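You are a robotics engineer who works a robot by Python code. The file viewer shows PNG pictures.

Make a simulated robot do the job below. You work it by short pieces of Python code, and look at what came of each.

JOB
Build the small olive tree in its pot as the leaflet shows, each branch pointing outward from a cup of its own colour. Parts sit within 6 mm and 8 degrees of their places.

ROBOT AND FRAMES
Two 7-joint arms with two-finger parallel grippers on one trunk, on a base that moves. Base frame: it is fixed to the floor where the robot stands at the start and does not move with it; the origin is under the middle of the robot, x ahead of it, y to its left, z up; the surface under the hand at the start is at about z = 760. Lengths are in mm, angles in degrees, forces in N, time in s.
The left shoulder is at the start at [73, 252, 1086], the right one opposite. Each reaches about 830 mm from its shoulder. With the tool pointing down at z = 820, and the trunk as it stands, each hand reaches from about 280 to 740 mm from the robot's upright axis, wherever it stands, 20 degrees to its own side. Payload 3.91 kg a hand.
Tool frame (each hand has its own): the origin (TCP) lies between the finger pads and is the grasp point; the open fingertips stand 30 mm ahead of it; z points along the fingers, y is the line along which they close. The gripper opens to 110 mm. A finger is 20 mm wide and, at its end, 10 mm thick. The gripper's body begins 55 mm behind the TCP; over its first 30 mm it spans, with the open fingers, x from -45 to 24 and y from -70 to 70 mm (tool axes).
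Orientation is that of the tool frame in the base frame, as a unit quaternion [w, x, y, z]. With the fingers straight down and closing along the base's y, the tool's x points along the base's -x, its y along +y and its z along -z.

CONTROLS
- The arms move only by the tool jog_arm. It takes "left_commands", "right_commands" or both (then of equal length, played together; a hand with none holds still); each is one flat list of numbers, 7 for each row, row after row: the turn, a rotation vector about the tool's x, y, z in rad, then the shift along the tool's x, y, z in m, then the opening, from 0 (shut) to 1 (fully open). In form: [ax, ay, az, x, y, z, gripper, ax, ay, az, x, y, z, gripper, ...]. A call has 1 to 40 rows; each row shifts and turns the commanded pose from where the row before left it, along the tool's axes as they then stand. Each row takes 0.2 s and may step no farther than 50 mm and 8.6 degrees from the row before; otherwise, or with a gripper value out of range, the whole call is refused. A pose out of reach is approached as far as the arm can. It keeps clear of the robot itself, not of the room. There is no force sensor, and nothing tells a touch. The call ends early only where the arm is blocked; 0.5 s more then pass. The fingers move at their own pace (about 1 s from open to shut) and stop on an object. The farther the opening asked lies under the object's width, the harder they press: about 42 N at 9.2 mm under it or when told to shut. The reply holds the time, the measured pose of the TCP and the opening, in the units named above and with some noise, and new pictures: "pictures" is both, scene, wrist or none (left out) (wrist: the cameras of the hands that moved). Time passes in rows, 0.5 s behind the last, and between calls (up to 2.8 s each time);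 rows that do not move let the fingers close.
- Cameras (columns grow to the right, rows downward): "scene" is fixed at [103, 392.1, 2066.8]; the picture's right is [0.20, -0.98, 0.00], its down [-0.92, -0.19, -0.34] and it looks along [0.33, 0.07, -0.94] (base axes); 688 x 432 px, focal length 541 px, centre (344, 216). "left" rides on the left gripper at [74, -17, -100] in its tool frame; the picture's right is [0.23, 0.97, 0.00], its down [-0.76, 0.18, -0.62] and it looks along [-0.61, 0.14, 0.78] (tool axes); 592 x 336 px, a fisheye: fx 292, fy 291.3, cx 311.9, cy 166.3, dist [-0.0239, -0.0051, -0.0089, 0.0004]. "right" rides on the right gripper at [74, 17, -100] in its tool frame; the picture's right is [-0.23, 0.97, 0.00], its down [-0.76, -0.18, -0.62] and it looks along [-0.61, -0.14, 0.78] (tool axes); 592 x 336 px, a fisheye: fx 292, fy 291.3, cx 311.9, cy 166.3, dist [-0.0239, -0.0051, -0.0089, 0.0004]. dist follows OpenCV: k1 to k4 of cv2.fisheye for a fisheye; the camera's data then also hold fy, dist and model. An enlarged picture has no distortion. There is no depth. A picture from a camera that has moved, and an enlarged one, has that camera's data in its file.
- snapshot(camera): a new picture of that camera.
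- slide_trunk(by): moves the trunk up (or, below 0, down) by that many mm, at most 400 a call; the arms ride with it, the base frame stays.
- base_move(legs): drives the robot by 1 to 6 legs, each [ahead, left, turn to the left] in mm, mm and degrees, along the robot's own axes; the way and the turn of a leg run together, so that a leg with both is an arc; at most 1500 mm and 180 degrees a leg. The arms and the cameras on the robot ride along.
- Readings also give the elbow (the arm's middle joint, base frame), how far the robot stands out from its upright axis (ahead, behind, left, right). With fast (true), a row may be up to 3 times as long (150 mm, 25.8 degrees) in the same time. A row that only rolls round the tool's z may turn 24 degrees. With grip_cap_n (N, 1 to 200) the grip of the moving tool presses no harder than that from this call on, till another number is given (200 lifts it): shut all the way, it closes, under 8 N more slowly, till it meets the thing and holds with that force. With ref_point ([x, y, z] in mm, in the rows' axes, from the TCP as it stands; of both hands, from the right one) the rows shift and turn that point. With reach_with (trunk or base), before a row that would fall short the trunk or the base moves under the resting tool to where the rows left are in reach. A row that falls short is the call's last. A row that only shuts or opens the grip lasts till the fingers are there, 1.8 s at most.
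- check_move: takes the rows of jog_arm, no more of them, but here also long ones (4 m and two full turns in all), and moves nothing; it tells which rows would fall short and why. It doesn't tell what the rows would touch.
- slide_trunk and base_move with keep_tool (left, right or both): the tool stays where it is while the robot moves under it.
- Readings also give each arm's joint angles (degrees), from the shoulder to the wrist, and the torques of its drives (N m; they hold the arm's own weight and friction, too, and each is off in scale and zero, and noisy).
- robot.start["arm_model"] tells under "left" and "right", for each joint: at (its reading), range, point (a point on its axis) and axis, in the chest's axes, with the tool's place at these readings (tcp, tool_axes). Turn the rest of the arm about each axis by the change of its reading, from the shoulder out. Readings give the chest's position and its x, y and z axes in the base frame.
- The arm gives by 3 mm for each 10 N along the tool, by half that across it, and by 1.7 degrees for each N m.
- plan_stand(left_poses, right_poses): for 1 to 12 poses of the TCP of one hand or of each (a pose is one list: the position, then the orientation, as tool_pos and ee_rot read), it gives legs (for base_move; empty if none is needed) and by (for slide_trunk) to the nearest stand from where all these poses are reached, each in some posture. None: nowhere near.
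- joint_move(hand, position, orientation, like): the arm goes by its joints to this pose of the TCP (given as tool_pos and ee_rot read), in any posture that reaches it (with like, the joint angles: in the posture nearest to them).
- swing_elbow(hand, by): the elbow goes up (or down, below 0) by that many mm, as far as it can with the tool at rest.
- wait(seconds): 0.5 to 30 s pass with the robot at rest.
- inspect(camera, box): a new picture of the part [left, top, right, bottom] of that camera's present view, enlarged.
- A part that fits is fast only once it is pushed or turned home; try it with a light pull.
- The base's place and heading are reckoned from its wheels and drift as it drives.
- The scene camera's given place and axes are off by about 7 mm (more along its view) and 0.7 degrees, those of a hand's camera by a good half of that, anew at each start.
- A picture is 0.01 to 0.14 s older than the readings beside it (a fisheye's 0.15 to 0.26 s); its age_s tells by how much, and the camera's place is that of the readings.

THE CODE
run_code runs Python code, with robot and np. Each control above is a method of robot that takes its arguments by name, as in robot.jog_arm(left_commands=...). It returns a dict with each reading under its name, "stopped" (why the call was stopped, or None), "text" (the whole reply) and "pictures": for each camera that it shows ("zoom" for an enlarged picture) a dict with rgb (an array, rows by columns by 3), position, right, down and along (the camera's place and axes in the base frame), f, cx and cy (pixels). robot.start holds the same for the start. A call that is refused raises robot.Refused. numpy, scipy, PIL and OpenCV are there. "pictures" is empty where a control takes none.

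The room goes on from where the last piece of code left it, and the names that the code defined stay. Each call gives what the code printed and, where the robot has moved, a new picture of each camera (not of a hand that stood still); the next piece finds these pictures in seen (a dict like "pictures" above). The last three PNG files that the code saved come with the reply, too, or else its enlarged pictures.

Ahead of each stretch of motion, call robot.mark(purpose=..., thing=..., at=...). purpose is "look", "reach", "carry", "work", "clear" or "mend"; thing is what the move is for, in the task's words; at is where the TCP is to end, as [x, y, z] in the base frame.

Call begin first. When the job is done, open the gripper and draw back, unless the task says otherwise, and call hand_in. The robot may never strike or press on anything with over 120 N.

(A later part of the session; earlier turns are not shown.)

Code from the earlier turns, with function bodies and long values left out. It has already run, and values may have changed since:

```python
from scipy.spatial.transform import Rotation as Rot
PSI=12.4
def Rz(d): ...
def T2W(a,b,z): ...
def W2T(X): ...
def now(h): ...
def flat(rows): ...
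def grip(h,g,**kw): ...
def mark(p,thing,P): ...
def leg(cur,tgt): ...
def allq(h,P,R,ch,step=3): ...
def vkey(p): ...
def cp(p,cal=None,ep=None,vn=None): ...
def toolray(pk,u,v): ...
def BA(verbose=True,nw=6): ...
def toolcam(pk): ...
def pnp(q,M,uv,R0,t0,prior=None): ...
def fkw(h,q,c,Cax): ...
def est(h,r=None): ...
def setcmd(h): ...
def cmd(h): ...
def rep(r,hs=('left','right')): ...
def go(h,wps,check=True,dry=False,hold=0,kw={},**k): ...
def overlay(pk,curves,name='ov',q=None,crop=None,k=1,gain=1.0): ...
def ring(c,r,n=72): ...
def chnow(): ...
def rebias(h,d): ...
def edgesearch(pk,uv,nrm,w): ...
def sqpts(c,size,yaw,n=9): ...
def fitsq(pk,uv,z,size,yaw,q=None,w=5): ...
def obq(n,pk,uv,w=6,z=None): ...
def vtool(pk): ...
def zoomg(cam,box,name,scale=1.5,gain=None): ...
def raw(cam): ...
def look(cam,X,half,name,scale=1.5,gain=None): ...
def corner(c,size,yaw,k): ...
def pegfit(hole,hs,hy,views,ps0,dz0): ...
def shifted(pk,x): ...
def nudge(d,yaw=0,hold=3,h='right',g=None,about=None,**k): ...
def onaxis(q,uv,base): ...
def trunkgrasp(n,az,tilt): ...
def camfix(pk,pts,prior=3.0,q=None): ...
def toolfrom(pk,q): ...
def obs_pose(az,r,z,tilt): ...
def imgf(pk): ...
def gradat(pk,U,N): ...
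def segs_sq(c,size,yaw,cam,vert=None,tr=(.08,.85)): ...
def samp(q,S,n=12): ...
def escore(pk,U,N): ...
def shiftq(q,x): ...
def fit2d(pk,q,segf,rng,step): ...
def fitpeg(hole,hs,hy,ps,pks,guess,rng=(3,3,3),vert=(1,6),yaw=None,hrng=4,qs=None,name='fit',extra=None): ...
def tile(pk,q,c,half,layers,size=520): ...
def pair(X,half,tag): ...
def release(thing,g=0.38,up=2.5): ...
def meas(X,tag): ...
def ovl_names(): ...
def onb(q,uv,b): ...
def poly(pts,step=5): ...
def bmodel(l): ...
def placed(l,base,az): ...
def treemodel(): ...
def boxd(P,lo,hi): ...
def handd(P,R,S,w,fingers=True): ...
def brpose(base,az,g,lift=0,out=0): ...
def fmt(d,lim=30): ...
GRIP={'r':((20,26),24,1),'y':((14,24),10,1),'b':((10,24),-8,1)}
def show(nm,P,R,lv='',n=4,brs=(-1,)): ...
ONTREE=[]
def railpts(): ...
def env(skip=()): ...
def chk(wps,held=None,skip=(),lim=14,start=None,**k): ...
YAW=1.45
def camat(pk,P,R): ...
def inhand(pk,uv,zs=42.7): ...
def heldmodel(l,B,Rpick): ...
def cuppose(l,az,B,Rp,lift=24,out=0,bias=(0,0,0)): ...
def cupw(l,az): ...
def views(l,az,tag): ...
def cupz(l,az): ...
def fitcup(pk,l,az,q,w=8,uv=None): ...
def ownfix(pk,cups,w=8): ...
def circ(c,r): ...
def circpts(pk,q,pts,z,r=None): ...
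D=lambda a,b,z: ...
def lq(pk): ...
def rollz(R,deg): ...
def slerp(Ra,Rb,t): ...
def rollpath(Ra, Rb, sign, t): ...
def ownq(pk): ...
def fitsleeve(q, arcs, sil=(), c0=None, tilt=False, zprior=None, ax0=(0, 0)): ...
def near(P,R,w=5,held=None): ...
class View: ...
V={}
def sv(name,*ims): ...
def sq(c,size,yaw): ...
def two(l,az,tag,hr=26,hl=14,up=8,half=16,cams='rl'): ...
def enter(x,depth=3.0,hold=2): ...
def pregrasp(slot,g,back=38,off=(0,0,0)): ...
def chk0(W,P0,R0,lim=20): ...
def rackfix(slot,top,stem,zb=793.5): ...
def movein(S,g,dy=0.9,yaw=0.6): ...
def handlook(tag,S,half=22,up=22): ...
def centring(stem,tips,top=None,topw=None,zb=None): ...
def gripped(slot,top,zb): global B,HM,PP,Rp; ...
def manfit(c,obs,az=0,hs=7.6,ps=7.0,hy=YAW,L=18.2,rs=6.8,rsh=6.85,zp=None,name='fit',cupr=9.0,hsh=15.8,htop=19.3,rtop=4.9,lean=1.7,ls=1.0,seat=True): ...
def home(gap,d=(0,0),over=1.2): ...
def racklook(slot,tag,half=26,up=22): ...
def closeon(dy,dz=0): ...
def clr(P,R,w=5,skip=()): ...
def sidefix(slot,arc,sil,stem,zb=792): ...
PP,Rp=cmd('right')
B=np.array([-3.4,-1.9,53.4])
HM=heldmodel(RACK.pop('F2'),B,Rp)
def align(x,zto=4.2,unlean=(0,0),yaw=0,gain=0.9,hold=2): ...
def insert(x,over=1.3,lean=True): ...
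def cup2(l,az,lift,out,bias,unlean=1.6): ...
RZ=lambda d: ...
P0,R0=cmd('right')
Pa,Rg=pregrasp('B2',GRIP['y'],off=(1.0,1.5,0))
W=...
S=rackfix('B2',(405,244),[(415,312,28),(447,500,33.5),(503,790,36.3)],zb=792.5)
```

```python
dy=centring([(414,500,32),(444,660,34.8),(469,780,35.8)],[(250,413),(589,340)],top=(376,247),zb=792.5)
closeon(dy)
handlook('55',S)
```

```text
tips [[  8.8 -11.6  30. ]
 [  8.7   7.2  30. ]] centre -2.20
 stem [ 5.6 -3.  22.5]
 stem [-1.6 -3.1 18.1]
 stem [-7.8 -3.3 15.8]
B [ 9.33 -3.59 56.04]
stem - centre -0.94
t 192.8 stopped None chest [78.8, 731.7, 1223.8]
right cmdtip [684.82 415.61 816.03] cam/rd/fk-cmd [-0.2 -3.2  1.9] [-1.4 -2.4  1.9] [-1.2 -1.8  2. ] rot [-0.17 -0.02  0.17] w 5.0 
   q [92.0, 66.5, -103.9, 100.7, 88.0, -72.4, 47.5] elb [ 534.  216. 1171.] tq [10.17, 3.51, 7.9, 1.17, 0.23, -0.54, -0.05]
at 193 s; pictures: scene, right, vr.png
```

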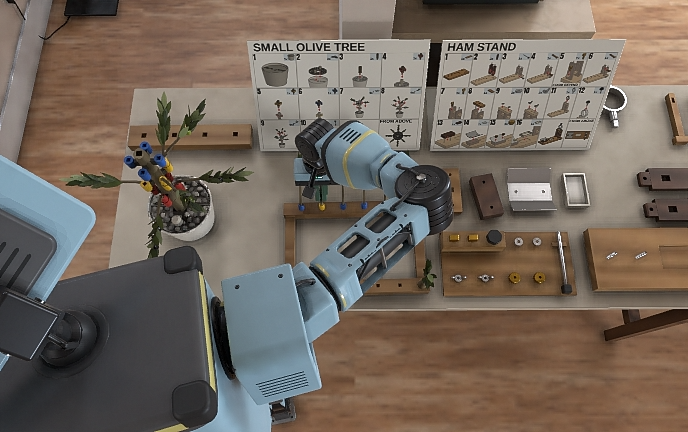

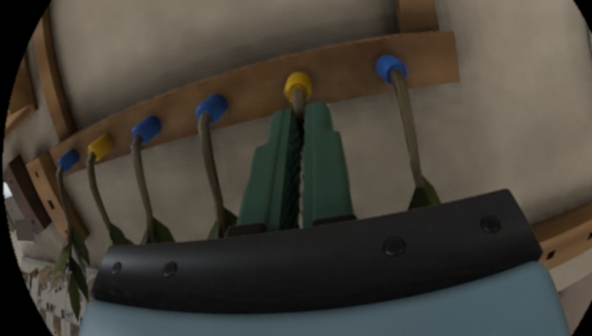

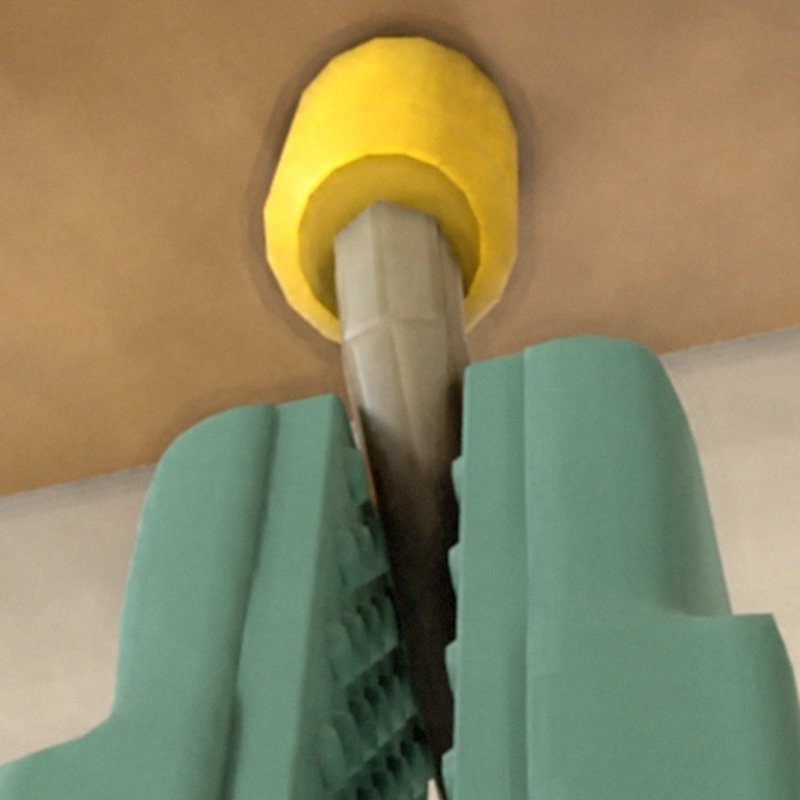

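```python
gripped('B2',(389,243),792.3)
P,R=PP,Rp
bias=(-4.8,-3.8,0.5)
Pc,Rc=cup2('y',45,24,1.0,bias,unlean=2.0)
Po,Ro=cup2('y',45,30,32,bias,unlean=2.0)
print(W2T(Pc),W2T(Po))
RZ=lambda d: Rz(d)@Rp
W=[(P+[0,0,34],R,0,12),(P+D(15,10,190),RZ(3),0,80),(T2W(725,610,1225),RZ(20),0,80),(Po+D(8,-25,85),RZ(42),0,50),(Po,Rc,0,20),(Pc,Rc,0)]
chk(W,held=HM,lim=30)
```

```text
B [ 9.31 -1.93 56.24]
[ 688.84  784.03 1117.33] [ 710.2   806.5  1123.33]
22 rows; near: 0[bodyL:5 bump:23 bumpL:0 fing:29 fingL:21 held:-6 heldL:16] 1[bodyL:16 bumpL:13 fingL:24 held:0 heldL:15] 2[held:23 heldL:13] 3[heldL:17] 16[held:21] 17[held:20] 18[held:27] 19[held:17] 20[fing:17 held:5] 21[fing:12 held:2]
every row is in reach
at 193 s; pictures: scene
```

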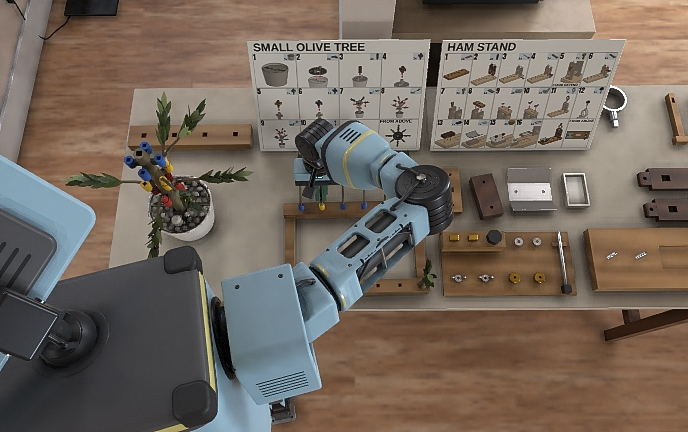

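```python
mark('carry','yellow branch 3',Pc)
go('right',W,hold=3)
two('y',45,'56',hr=38,half=18,up=10)
```

```text
25 rows
t 197.9 stopped None chest [78.9, 731.7, 1223.5]
right cmdtip [ 685.25  780.26 1087.78] cam/rd/fk-cmd [-1.7 -3.9  0.9] [-1.3 -3.1  0.1] [-1.4 -3.6 -0. ] rot [-0.58  0.15  0.19] w 4.9 
   q [124.9, 11.1, -101.3, 79.9, 114.7, -94.8, 33.9] elb [ 634.  506. 1315.] tq [17.06, 0.71, 7.73, -2.82, 0.28, -0.47, -0.03]
at 198 s; pictures: scene, right, vr.png, vl.png
```

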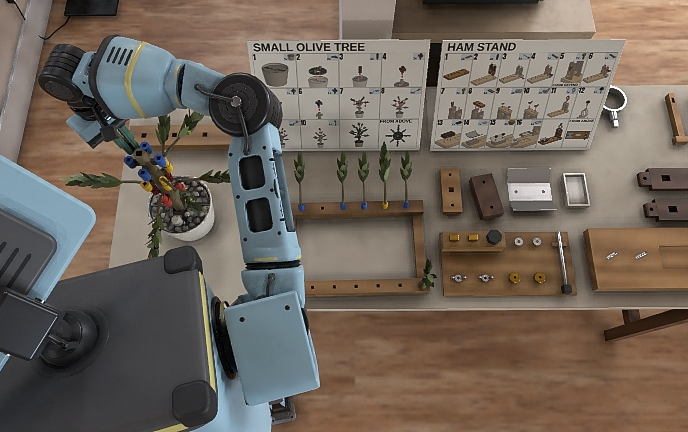

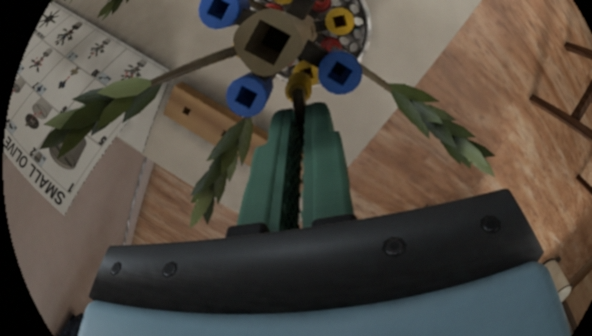

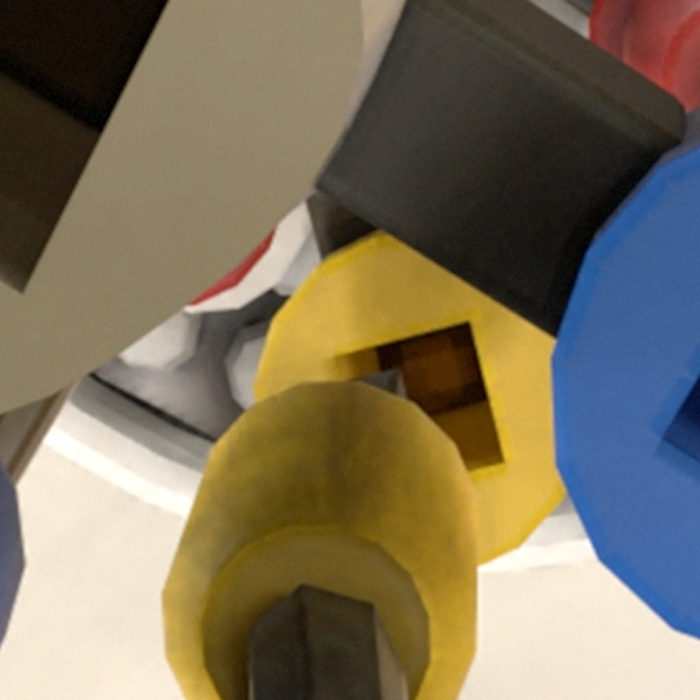

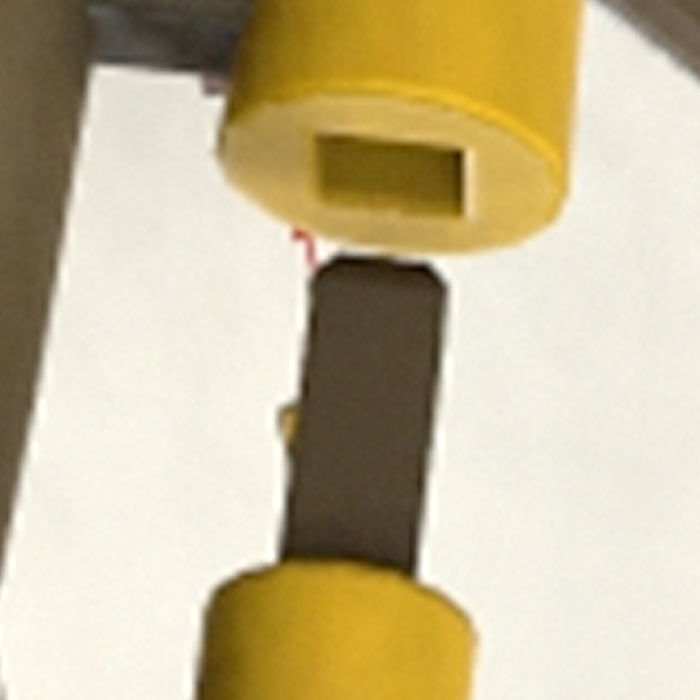

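```python
c=cupw('y',45)
obs={'r':dict(hole=[(332,357),(470,321),(505,462)],cup=[(255,395),(275,318),(320,265),(380,232),(560,503),(520,548),(485,563)],
  arc=[(210,450),(240,415),(290,386),(345,380),(395,395),(437,427),(465,470)],
  top=[(203,670),(205,620),(225,570),(265,535),(320,525),(370,540),(412,578),(430,630),(427,680)],
  shoulder=[(172,670),(163,600),(477,650),(466,690)],tip=[(401,372)]),
 'l':dict(hole=[(312,135),(465,149),(465,219),(317,204)],sil=[(308,300),(280,550),(444,315),(417,570)],tip=[(311,276),(447,289)],arc=[(205,605),(230,578),(275,561),(335,558),(395,570),(445,597),(472,630)])}
x=manfit(c,obs,az=45,hy=YAW+45,lean=0.3,L=17.9,rs=6.9,rsh=7.0,rtop=5.05,cupr=9.15)
```

```text
chamfer top - hole (a,b,z) [ 2.58 -2.32  6.18] sd [0.16 0.15 0.25] lean a,b [-0.1  2.1] yaw -0.5 L 17.8 r top/base/sh/cup [5.   7.03 7.06 9.14] cost 14.2 gap to seat 24.0
  r camera off [-2.2 -5.1 -0.6]
  l camera off [-0.5 -0.6  0.1]
at 198 s; pictures: fit.png
```

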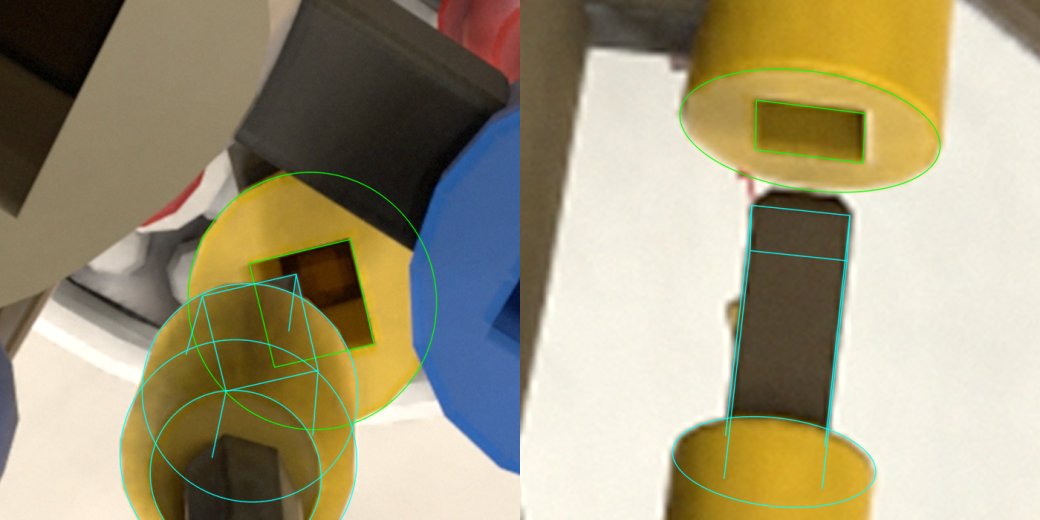

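```python
x2=x.copy(); x2[0]=2.3; x2[1]=-1.4
align(x2,zto=4.2,unlean=(0,1.4),gain=1.0)
two('y',45,'57',hr=38,half=18,up=13)
```

```text
4 rows
t 198.8 stopped None chest [79.0, 731.7, 1223.5]
right cmdtip [ 682.95  780.62 1086.07] cam/rd/fk-cmd [-2.8 -2.8  0.1] [-4.  -2.6 -1.1] [-3.1 -2.4 -0.4] rot [-0.27  0.23  0.3 ] w 4.9 
   q [124.6, 12.2, -100.7, 81.9, 114.4, -93.1, 34.8] elb [ 634.  500. 1316.] tq [17.42, 1.28, 8.51, -2.59, 0.26, -0.39, -0.07]
at 199 s; pictures: scene, right, vr.png, vl.png
```

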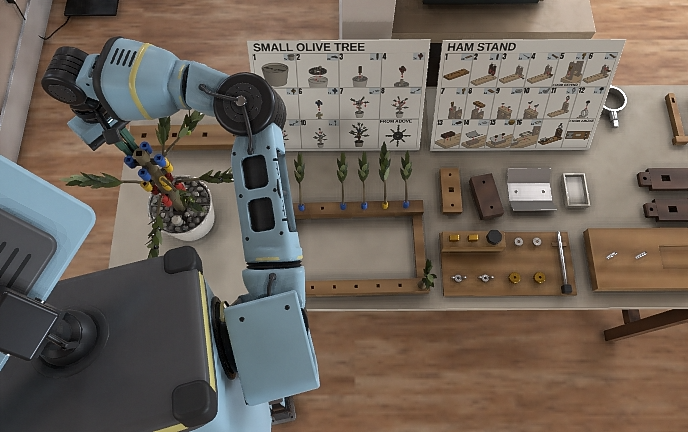

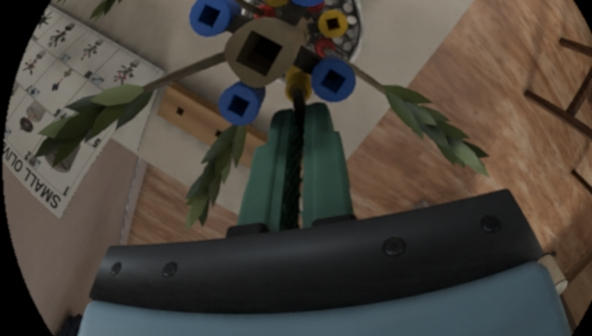

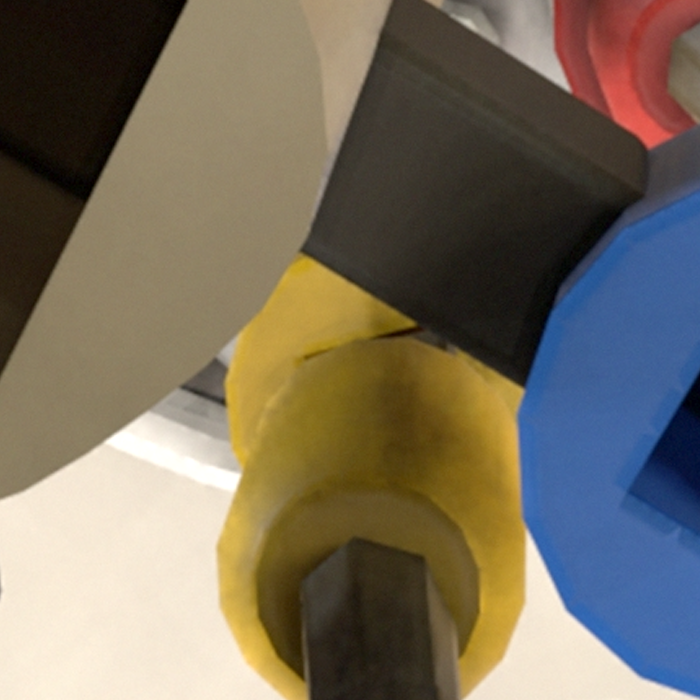

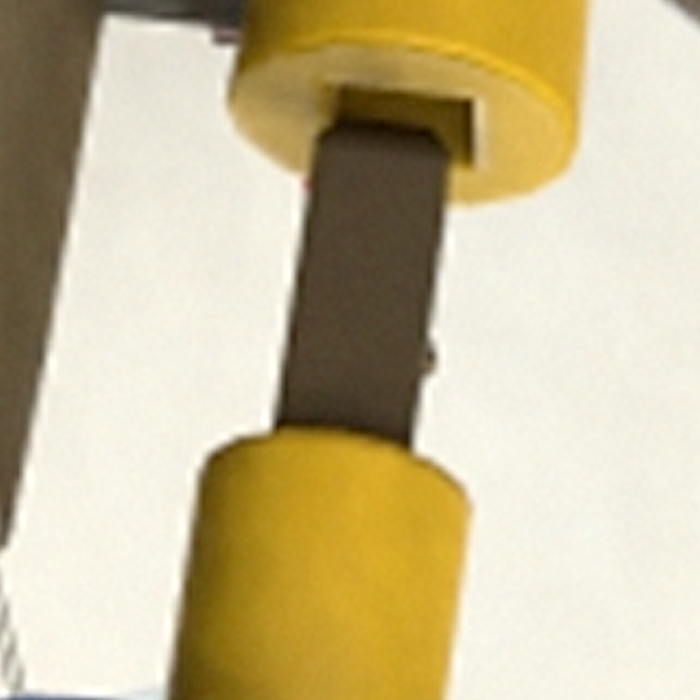

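```python
obs={'r':dict(hole=[(297,360)],hedge=[(360,341),(418,327)],cup=[(240,460),(226,400),(238,350)],
  arc=[(262,415),(298,372),(345,345),(400,336),(450,353),(492,385),(515,420)],
  top=[(302,680),(268,640),(256,585),(268,540),(310,498),(365,486),(420,496),(460,535),(480,590),(470,640)],
  shoulder=[(245,660),(220,605),(217,550),(526,580),(510,640),(480,683)],tip=[(452,340)]),
 'l':dict(hole=[(321,86),(474,99),(474,168)],sil=[(311,175),(275,420),(446,185),(411,440)],tip=[(314,148),(449,161)],arc=[(202,470),(227,445),(272,429),(332,427),(392,440),(442,466),(469,498)])}
x=manfit(c,obs,az=45,hy=YAW+45,lean=0.3,L=17.9,rs=6.9,rsh=7.0,rtop=5.05,cupr=9.15)
```

```text
chamfer top - hole (a,b,z) [-1.65  0.73  4.3 ] sd [0.17 0.15 0.29] lean a,b [-0.   0.2] yaw -1.4 L 17.5 r top/base/sh/cup [4.93 7.11 7.03 8.59] cost 15.3 gap to seat 21.8
  r camera off [-4.2 -3.8 -1. ]
  l camera off [-0.7 -0.7  0.1]
at 199 s; pictures: fit.png
```

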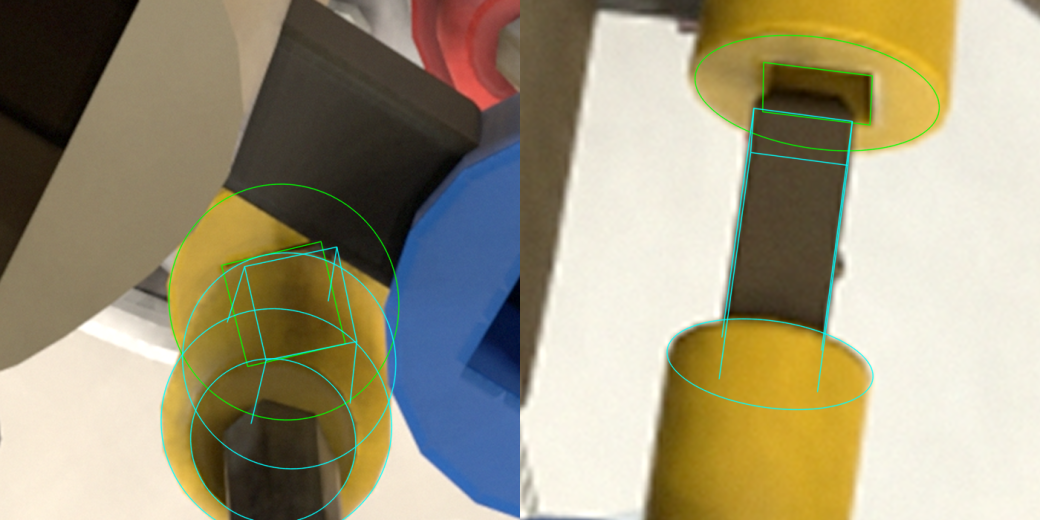

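```python
x2=x.copy(); x2[0]=-1.25; x2[1]=0.35; x2[2]=4.0
enter(x2,depth=3.0)
two('y',45,'58',half=20,up=6,cams='l')
```

```text
4 rows
t 199.7 stopped None chest [78.9, 731.6, 1223.5]
right cmdtip [ 684.2   780.27 1079.07] cam/rd/fk-cmd [-3.2 -2.6 -1. ] [-3.5 -1.7 -0.5] [-3.7 -1.7 -1.5] rot [-0.4  0.1  0.3] w 4.9 
   q [123.8, 12.1, -101.0, 81.9, 113.8, -92.6, 34.8] elb [ 634.  502. 1311.] tq [17.95, 1.19, 8.26, -2.43, 0.32, -0.25, 0.0]
at 200 s; pictures: scene, right, vl.png
```

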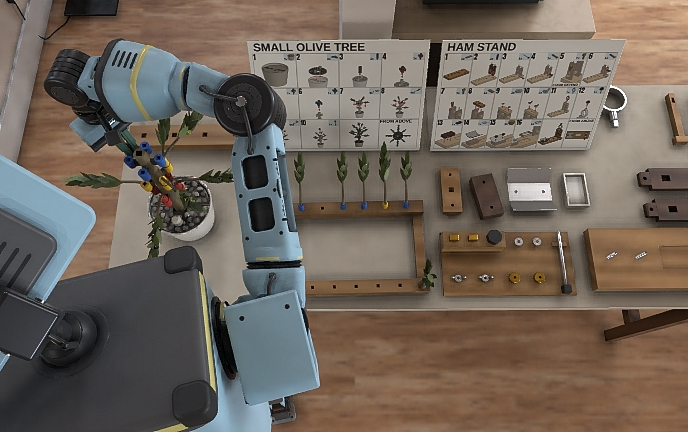

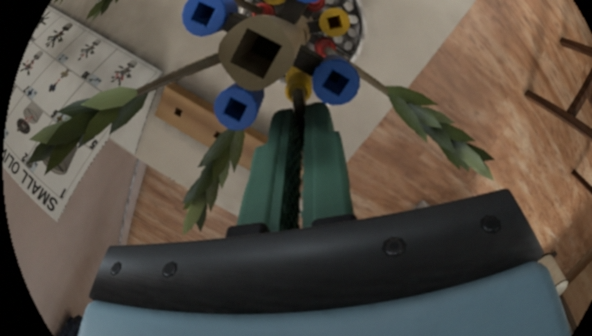

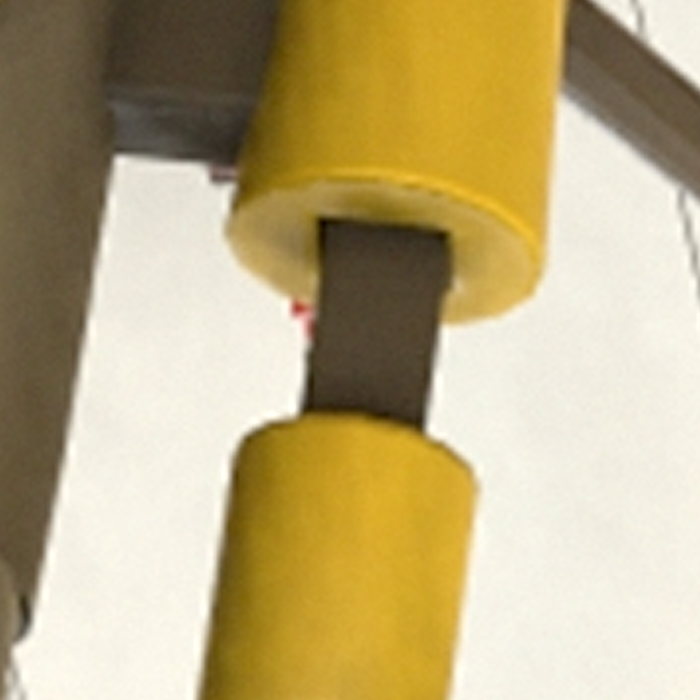

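```python
home(13.9,(0.1,0.0),1.3)
two('y',45,'59',half=22,up=4,cams='l')
```

```text
4 rows
t 200.6 stopped None chest [78.7, 731.6, 1223.6]
right cmdtip [ 684.3   780.27 1063.87] cam/rd/fk-cmd [-3.1 -1.5  0.2] [-4.7 -1.3  0.6] [-3.  -1.  -0.6] rot [-0.31  0.12  0.36] w 4.9 
   q [122.4, 12.1, -101.5, 82.2, 112.6, -91.4, 35.0] elb [ 638.  502. 1304.] tq [16.15, -0.21, 6.87, -1.77, 0.3, -0.39, 0.0]
at 201 s; pictures: scene, right, vl.png
```

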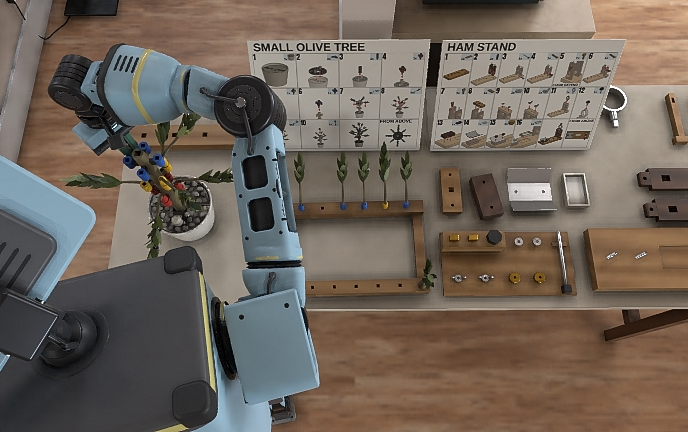

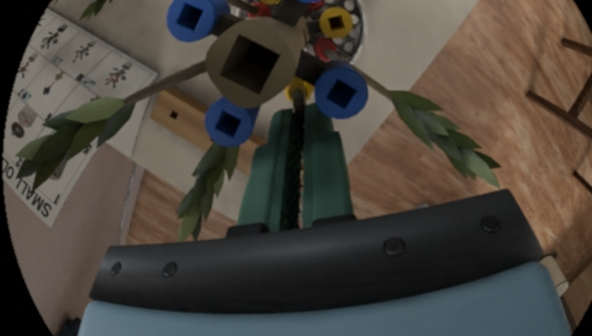

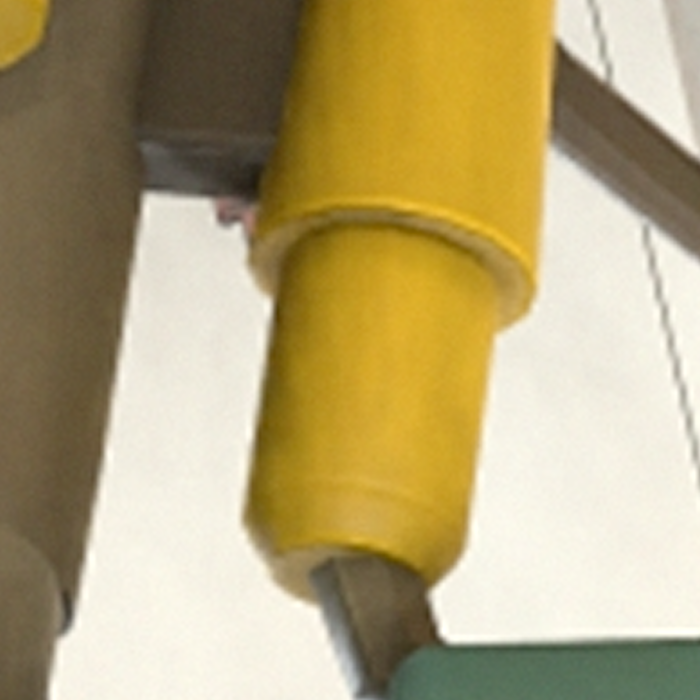

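```python
ONTREE.append(('y',45))
GRIP['y']=((15,26),13,1)
P0,R0=cmd('right')
biasF=np.array([-2.0,-3.0,1.5])
Pa,Rg=pregrasp('B5',GRIP['y'],off=(1.0,2.5,0))
W=[(P0-70*R0[:,2]+D(0,0,20),R0,0.17,30),
   (T2W(712,730,1205),slerp(R0,Rg,0.15),0.2,50),
   (T2W(700,520,1170),slerp(R0,Rg,0.6),0.2,90),
   (Pa-100*Rg[:,2]+D(-20,20,10),Rg,0.2,70),
   (Pa,Rg,0.2)]
chk0(W,P0,R0,28)
go('right',W,dry=True)
```

```text
22 rows; near: 0[bumpL:27 fing:5 fingL:20] 1[fing:11 fingL:21] 2[fing:20] 18[fingL:25] 19[fingL:20] 20[fing:25 fingL:19] 21[fing:19 fingL:18]
22 rows; CHECK: every row is in reach
at 201 s; pictures: scene
```

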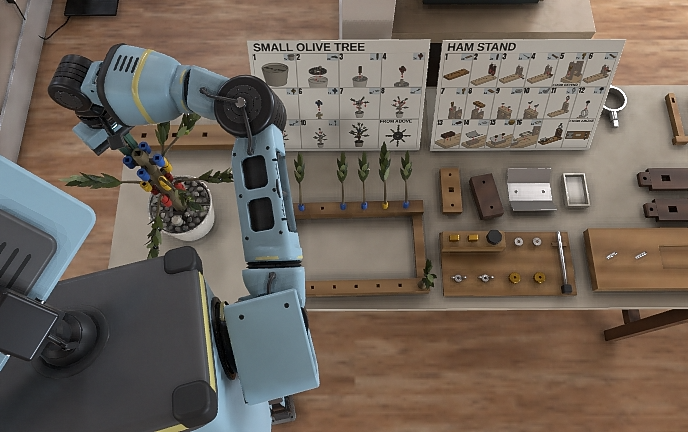

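```python
release('yellow branch 3',0.15,1.0)
mark('reach','yellow branch 4',Pa)
go('right',W,hold=2)
racklook('B5','60')
```

```text
None 16.0
24 rows
t 206.2 stopped None chest [77.5, 730.0, 1227.0]
right cmdtip [693.19 259.34 854.06] cam/rd/fk-cmd [-0.3 -4.1  3.8] [-2.2 -2.6  3.1] [-1.5 -4.3  3.8] rot [-0.42 -0.09  0.37] w 22.0 
   q [109.2, 79.4, -119.8, 89.8, 95.6, -75.3, 21.8] elb [ 479.  173. 1211.] tq [8.08, -0.32, 8.12, -0.6, 0.2, -0.46, 0.09]
at 206 s; pictures: scene, right, vr.png
```

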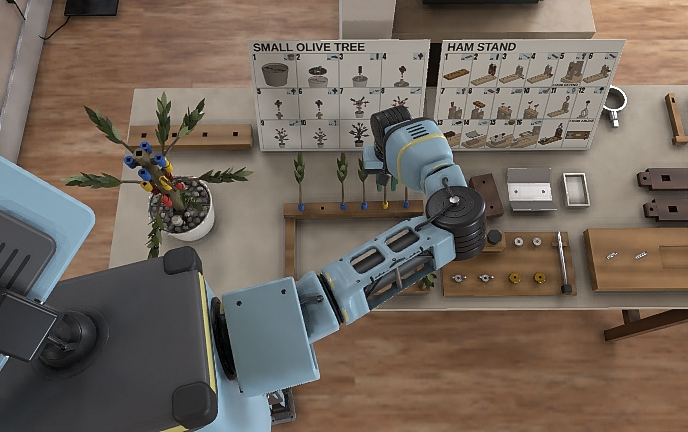

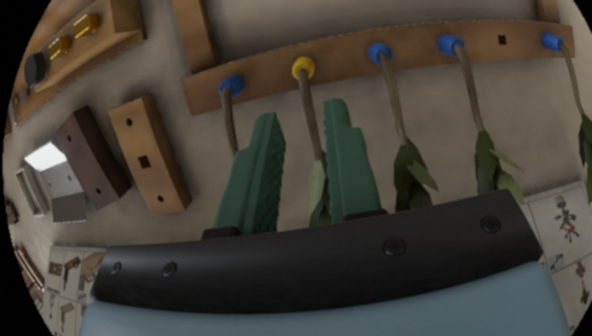

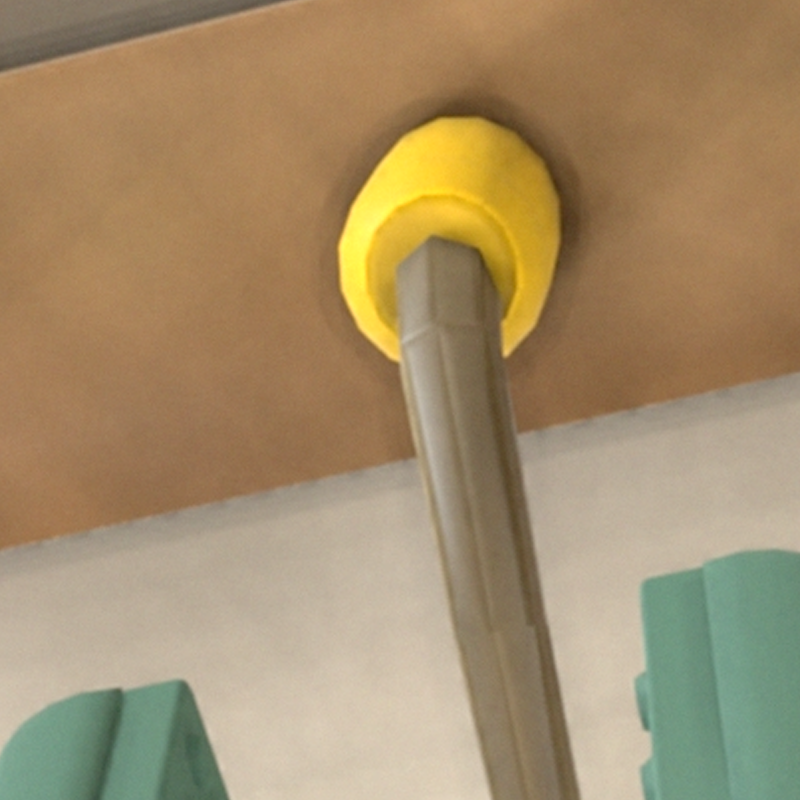

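```python
S=rackfix('B5',(442,268),[(451,335,28),(477,500,33),(533,790,36.3)],zb=791.3)
movein(S,GRIP['y'],dy=-0.5)
handlook('61',S)
```

```text
sleeve [ 5.17  5.97 -2.7 ]
 stem [ 3.1  0.6 28. ]
 stem [12.6  0.4 33. ]
 stem [30.8  0.2 36.3]
5 rows
t 207.7 stopped None chest [77.6, 730.0, 1227.0]
right cmdtip [686.8  261.13 815.84] cam/rd/fk-cmd [-0.2 -2.9  1.8] [-1.8 -2.5  3.3] [-1.6 -2.8  3.5] rot [-0.48  0.09  0.36] w 16.2 
   q [103.7, 77.0, -120.7, 88.0, 95.9, -69.1, 22.0] elb [ 492.  179. 1200.] tq [9.38, 0.92, 6.8, -0.24, 0.22, -0.46, -0.05]
at 208 s; pictures: scene, right, vr.png
```

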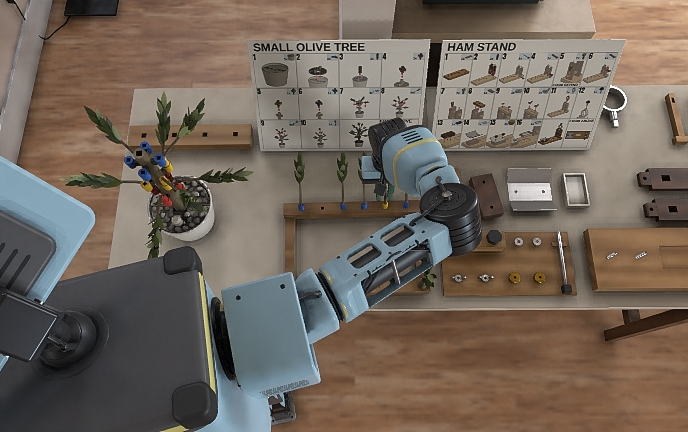

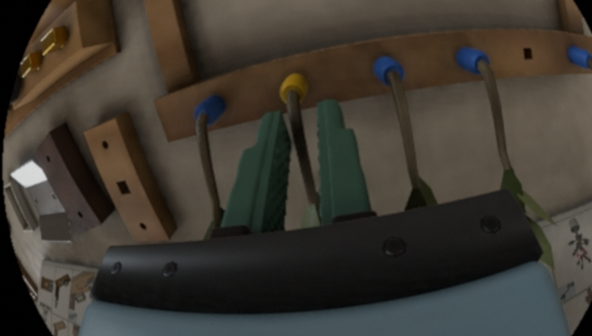

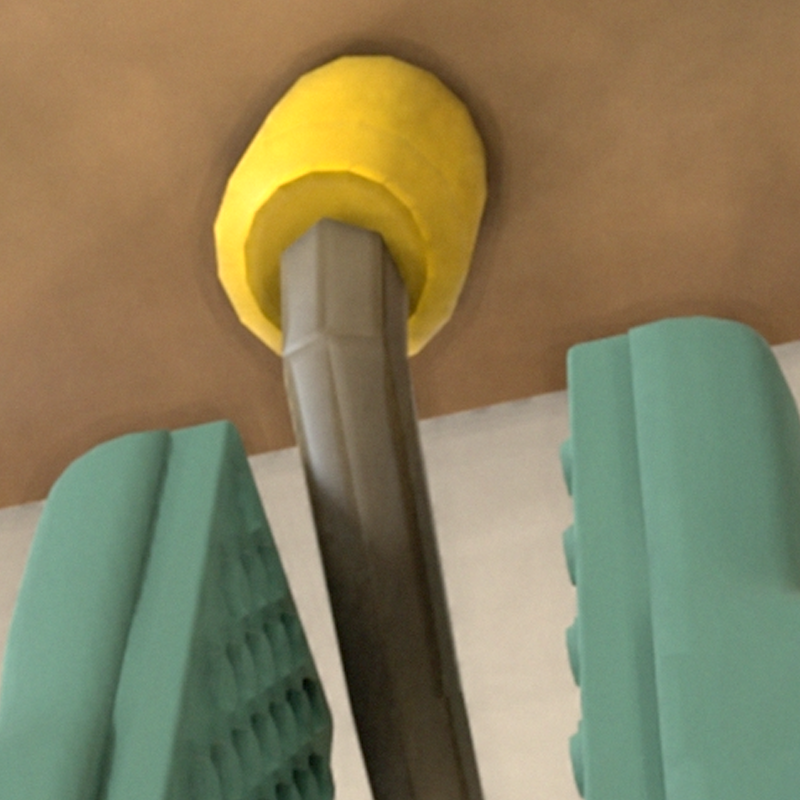

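```python
dy=centring([(370,500,32),(397,660,34.8),(424,780,35.8)],[(230,421),(569,348)],top=(336,260),zb=791.3)
closeon(dy)
handlook('62',S)
```

```text
tips [[  8.8 -11.5  30. ]
 [  8.7   7.1  30. ]] centre -2.22
 stem [ 5.8 -4.3 23.7]
 stem [-1.3 -4.6 19.2]
 stem [-7.4 -4.6 16.7]
B [ 8.43 -4.94 57.13]
stem - centre -2.28
t 208.4 stopped None chest [77.5, 730.1, 1227.0]
right cmdtip [686.82 258.84 815.84] cam/rd/fk-cmd [-0.2 -1.7  2.9] [-1.6 -1.2  2.4] [-1.7 -2.6  3.6] rot [-0.43 -0.01  0.34] w 4.6 
   q [103.7, 77.2, -120.7, 87.8, 96.0, -69.0, 21.6] elb [ 488.  178. 1202.] tq [7.96, 1.05, 6.62, -0.37, 0.13, -0.56, -0.02]
at 208 s; pictures: scene, right, vr.png
```

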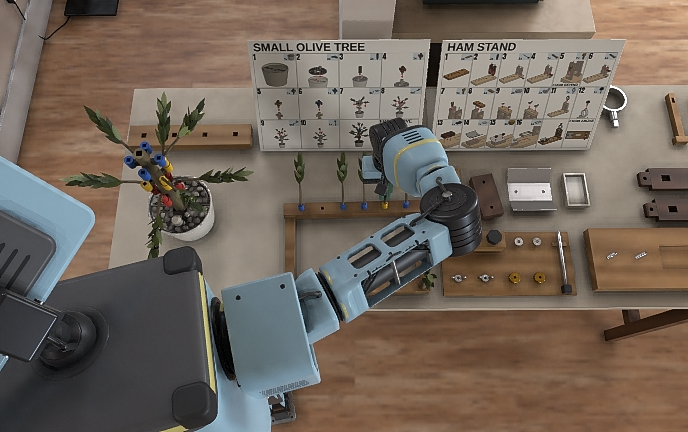

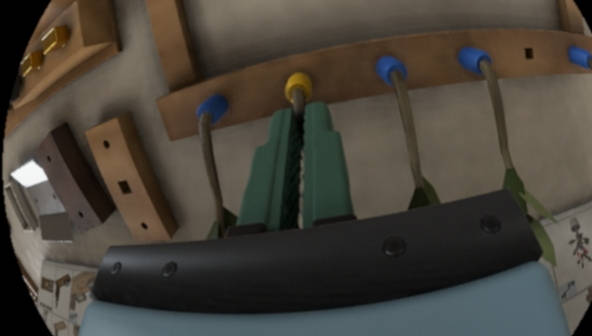

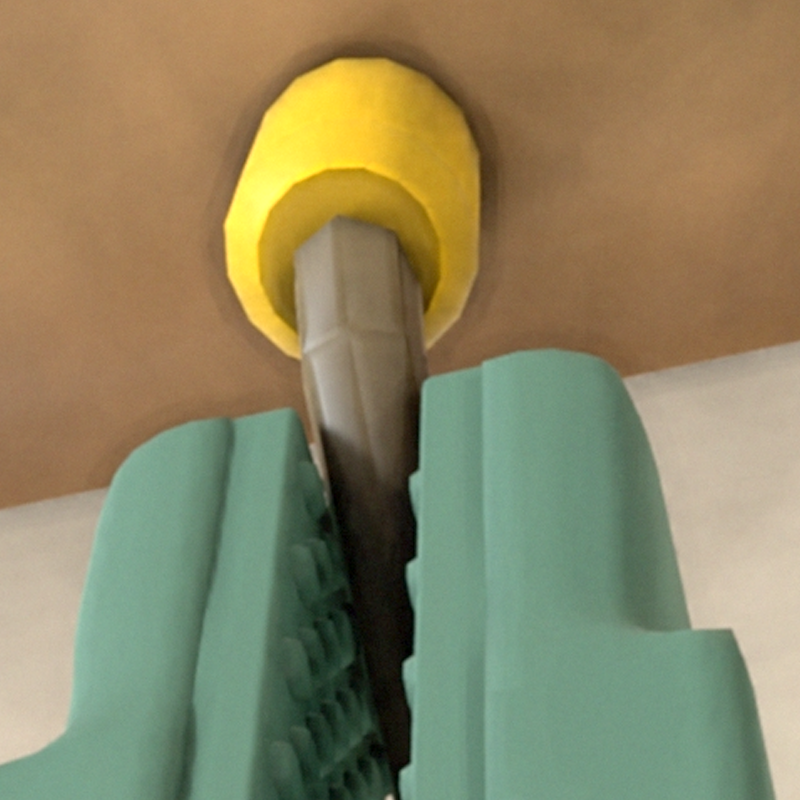

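```python
gripped('B5',(349,258),791.2)
def leanof(base,top,shoulder):
    v=V['r']; px=lambda L:[v.px(*p) for p in L]
    x,e=fitsleeve(v.q,[(0,7.0,px(base)),(19.3,5.0,px(top)),(15.8,7.1,px(shoulder))],(),PP+Rp@B,tilt=True)
    ln=np.degrees(Rz(PSI).T@np.r_[x[3:5],0])[:2]; print('B',(Rp.T@(x[:3]-PP)).round(2),'lean out/ccw',ln.round(1),'rms',np.sqrt((e**2).mean()).round(2)); return ln
ln=leanof([(265,110),(300,78),(340,58),(385,58),(428,74),(462,108),(480,155)],[(295,330),(270,300),(258,258),(270,215),(298,184),(332,168),(366,168),(400,183),(427,212),(440,255),(436,290)],[(298,358),(260,335),(232,285),(224,230),(478,265),(462,315),(430,346)])
def cup2(l,az,lift,out,bias,unlean=(1.6,0)):
    Pc,Rc=cuppose(l,az,B,Rp,lift=lift,out=out,bias=bias)
    u=(Rz(az+YAW)@np.r_[unlean,0])[:2]
    Rr=Rot.from_rotvec(Rz(PSI)@np.radians([u[1],-u[0],0])).as_matrix(); sb=Pc+Rc@B
    return sb+Rr@(Pc-sb),Rr@Rc
P,R=PP,Rp
bias=(-3.5,-4.3,0.5)
Pc,Rc=cup2('y',135,24,1.0,bias,unlean=(1.8,0.8))
Po,Ro=cup2('y',135,30,32,bias,unlean=(1.8,0.8))
print(W2T(Pc),W2T(Po))
RZ=lambda d: Rz(d)@Rp
W=[(P+[0,0,34],R,0,12),(P+D(0,15,190),RZ(8),0,80),(T2W(655,540,1225),RZ(65),0,90),(T2W(610,740,1235),RZ(120),0,50),(Po+D(-3,3,70),Rc,0,40),(Po,Rc,0,20),(Pc,Rc,0)]
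chk(W,held=HM,lim=30)
```

```text
B [ 8.34 -1.95 57.21]
B [10.33 -2.14 55.26] lean out/ccw [3.8 1.5] rms 0.09
[ 618.46  780.83 1118.08] [ 596.    802.19 1124.08]
28 rows; near: 0[body:27 bodyL:2 bump:22 bumpL:0 fing:29 fingL:19 held:-8 heldL:16] 1[bodyL:14 bumpL:12 fingL:22 held:-1 heldL:16] 2[fingL:29 held:22 heldL:12] 3[heldL:16] 21[held:25] 22[held:27] 24[held:27] 25[fing:24 held:14] 26[fing:11 held:4] 27[fing:5 held:2]
every row is in reach
at 208 s; pictures: scene
```

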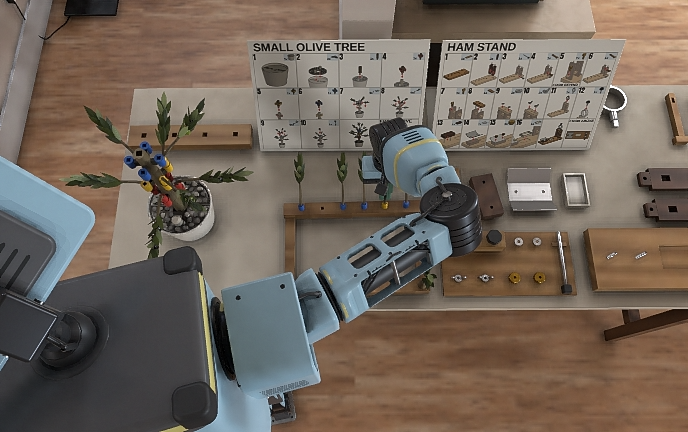

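```python
Pc,Rc=cup2('y',135,24,1.5,bias,unlean=(2.0,1.2))
Po,Ro=cup2('y',135,30,32,bias,unlean=(2.0,1.2))
W=[(P+[0,0,34],R,0,12),(P+D(0,15,190),RZ(8),0,80),(T2W(655,540,1225),RZ(65),0,90),(T2W(610,740,1235),RZ(120),0,50),(Po+D(-3,3,70),Rc,0,40),(Po,Rc,0,20),(Pc,Rc,0)]
mark('carry','yellow branch 4',Pc)
go('right',W,hold=3)
two('y',135,'63',hr=38,half=18,up=13)
```

```text
31 rows
t 214.7 stopped None chest [77.7, 731.3, 1225.5]
right cmdtip [ 622.23  776.93 1088.71] cam/rd/fk-cmd [-3.1 -0.8 -1.4] [-1.8 -1.9 -0.3] [-1.9 -1.7 -1.2] rot [-0.2   0.09  0.14] w 4.6 
   q [130.9, 11.1, -102.2, 101.7, 107.2, -88.6, -36.0] elb [ 621.  505. 1353.] tq [15.7, 1.2, 7.0, -3.22, 0.13, -0.43, -0.02]
at 215 s; pictures: scene, right, vr.png, vl.png
```

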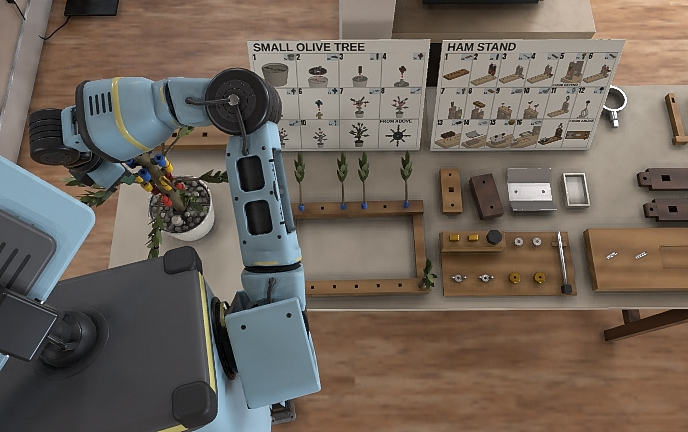

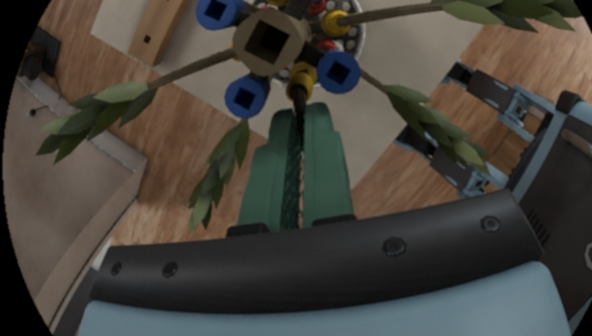

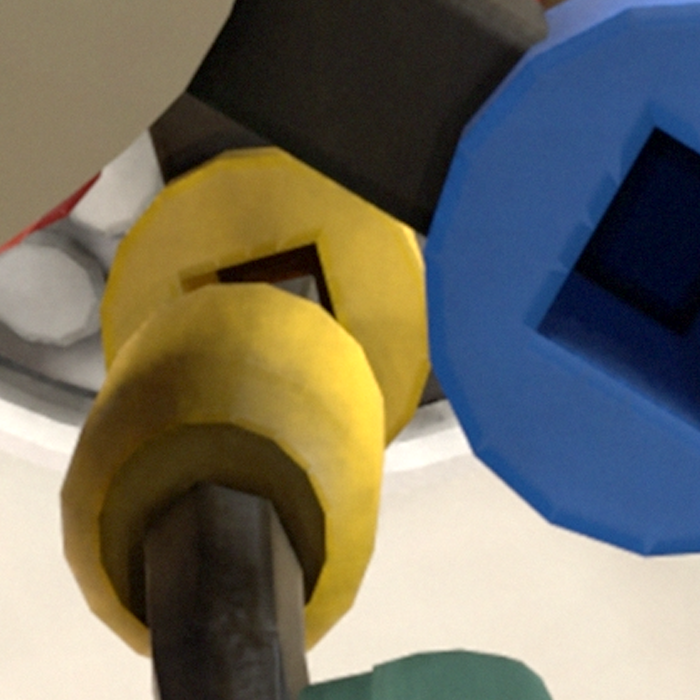

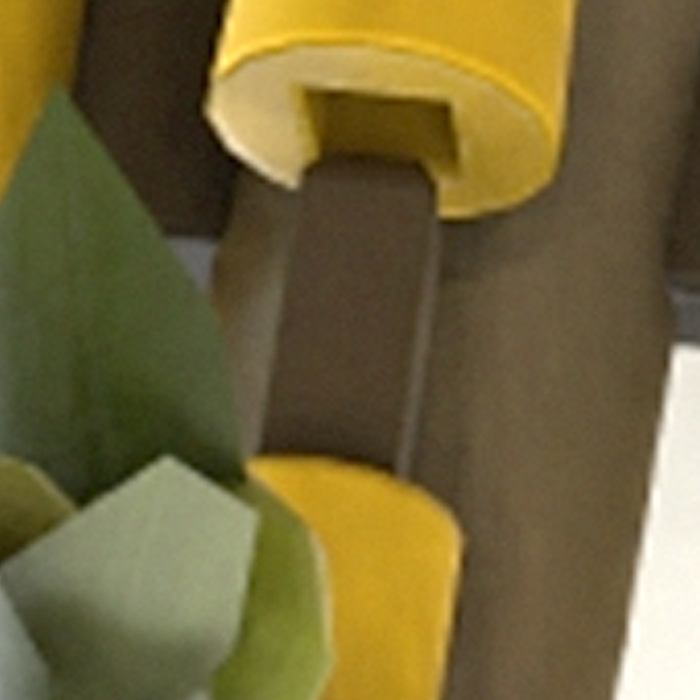

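```python
c=cupw('y',135)
obs={'r':dict(hole=[(178,278),(316,243)],hedge=[(336,317)],cup=[(105,365),(102,300),(120,238),(163,185),(222,152),(275,148),(415,230),(429,355),(418,410),(388,445)],
  arc=[(115,355),(155,310),(205,286),(260,282),(310,299),(352,335),(380,385)],
  top=[(145,622),(112,585),(98,530),(108,480),(140,440),(190,423),(240,426),(285,452),(315,495),(327,540),(315,590)],
  shoulder=[(148,657),(95,615),(65,555),(62,495),(372,560),(350,610),(310,648)],tip=[(314,276)]),
 'l':dict(hole=[(298,86),(452,102),(460,180)],sil=[(296,210),(258,450),(441,250),(411,470)],tip=[(300,178),(437,192)],arc=[(250,457),(310,454),(370,464),(425,490),(458,525)])}
x=manfit(c,obs,az=135,hy=YAW+45,lean=0.8,L=17.9,rs=6.9,rsh=7.0,rtop=5.05,cupr=9.15)
```

```text
chamfer top - hole (a,b,z) [-0.3   0.36  5.3 ] sd [0.14 0.17 0.25] lean a,b [-0.3  1.7] yaw 0.3 L 17.8 r top/base/sh/cup [5.02 7.16 7.2  9.26] cost 20.5 gap to seat 23.1
  r camera off [-3.4 -3.7 -0.3]
  l camera off [ 0.   0.2 -0.2]
at 215 s; pictures: fit.png
```

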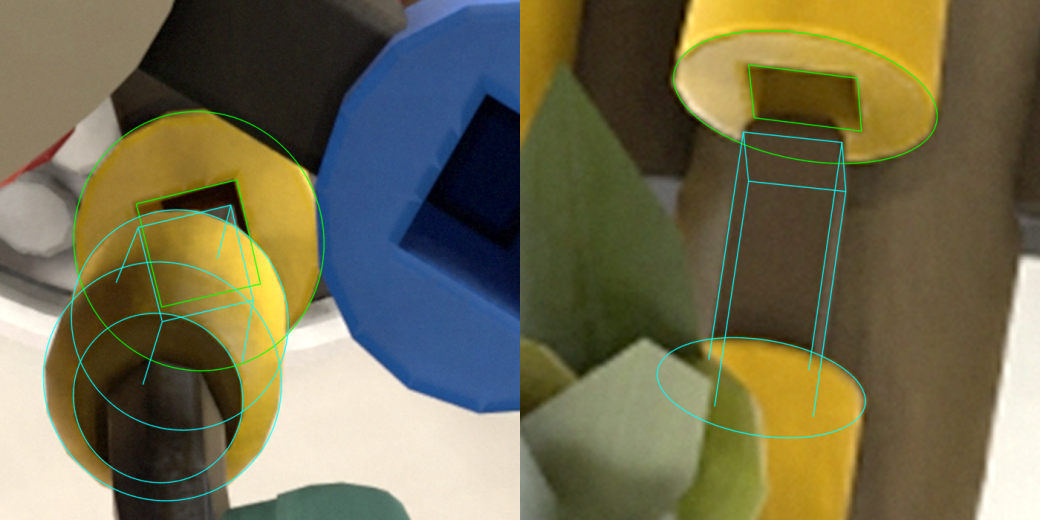

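```python
x2=x.copy(); x2[0]=-0.6; x2[1]=0.6
enter(x2,depth=2.5)
two('y',135,'64',half=20,up=6,cams='l')
```

```text
4 rows
t 215.6 stopped None chest [77.6, 731.3, 1225.5]
right cmdtip [ 622.83  776.33 1080.91] cam/rd/fk-cmd [-1.8 -0.4  0.9] [-2.8 -1.8  1.3] [-2.3 -0.3  1.3] rot [-0.23  0.05  0.1 ] w 4.6 
   q [130.4, 11.0, -102.5, 101.9, 106.5, -88.1, -35.8] elb [ 621.  505. 1348.] tq [14.71, 1.03, 7.3, -1.99, 0.05, -0.35, -0.1]
at 216 s; pictures: scene, right, vl.png
```

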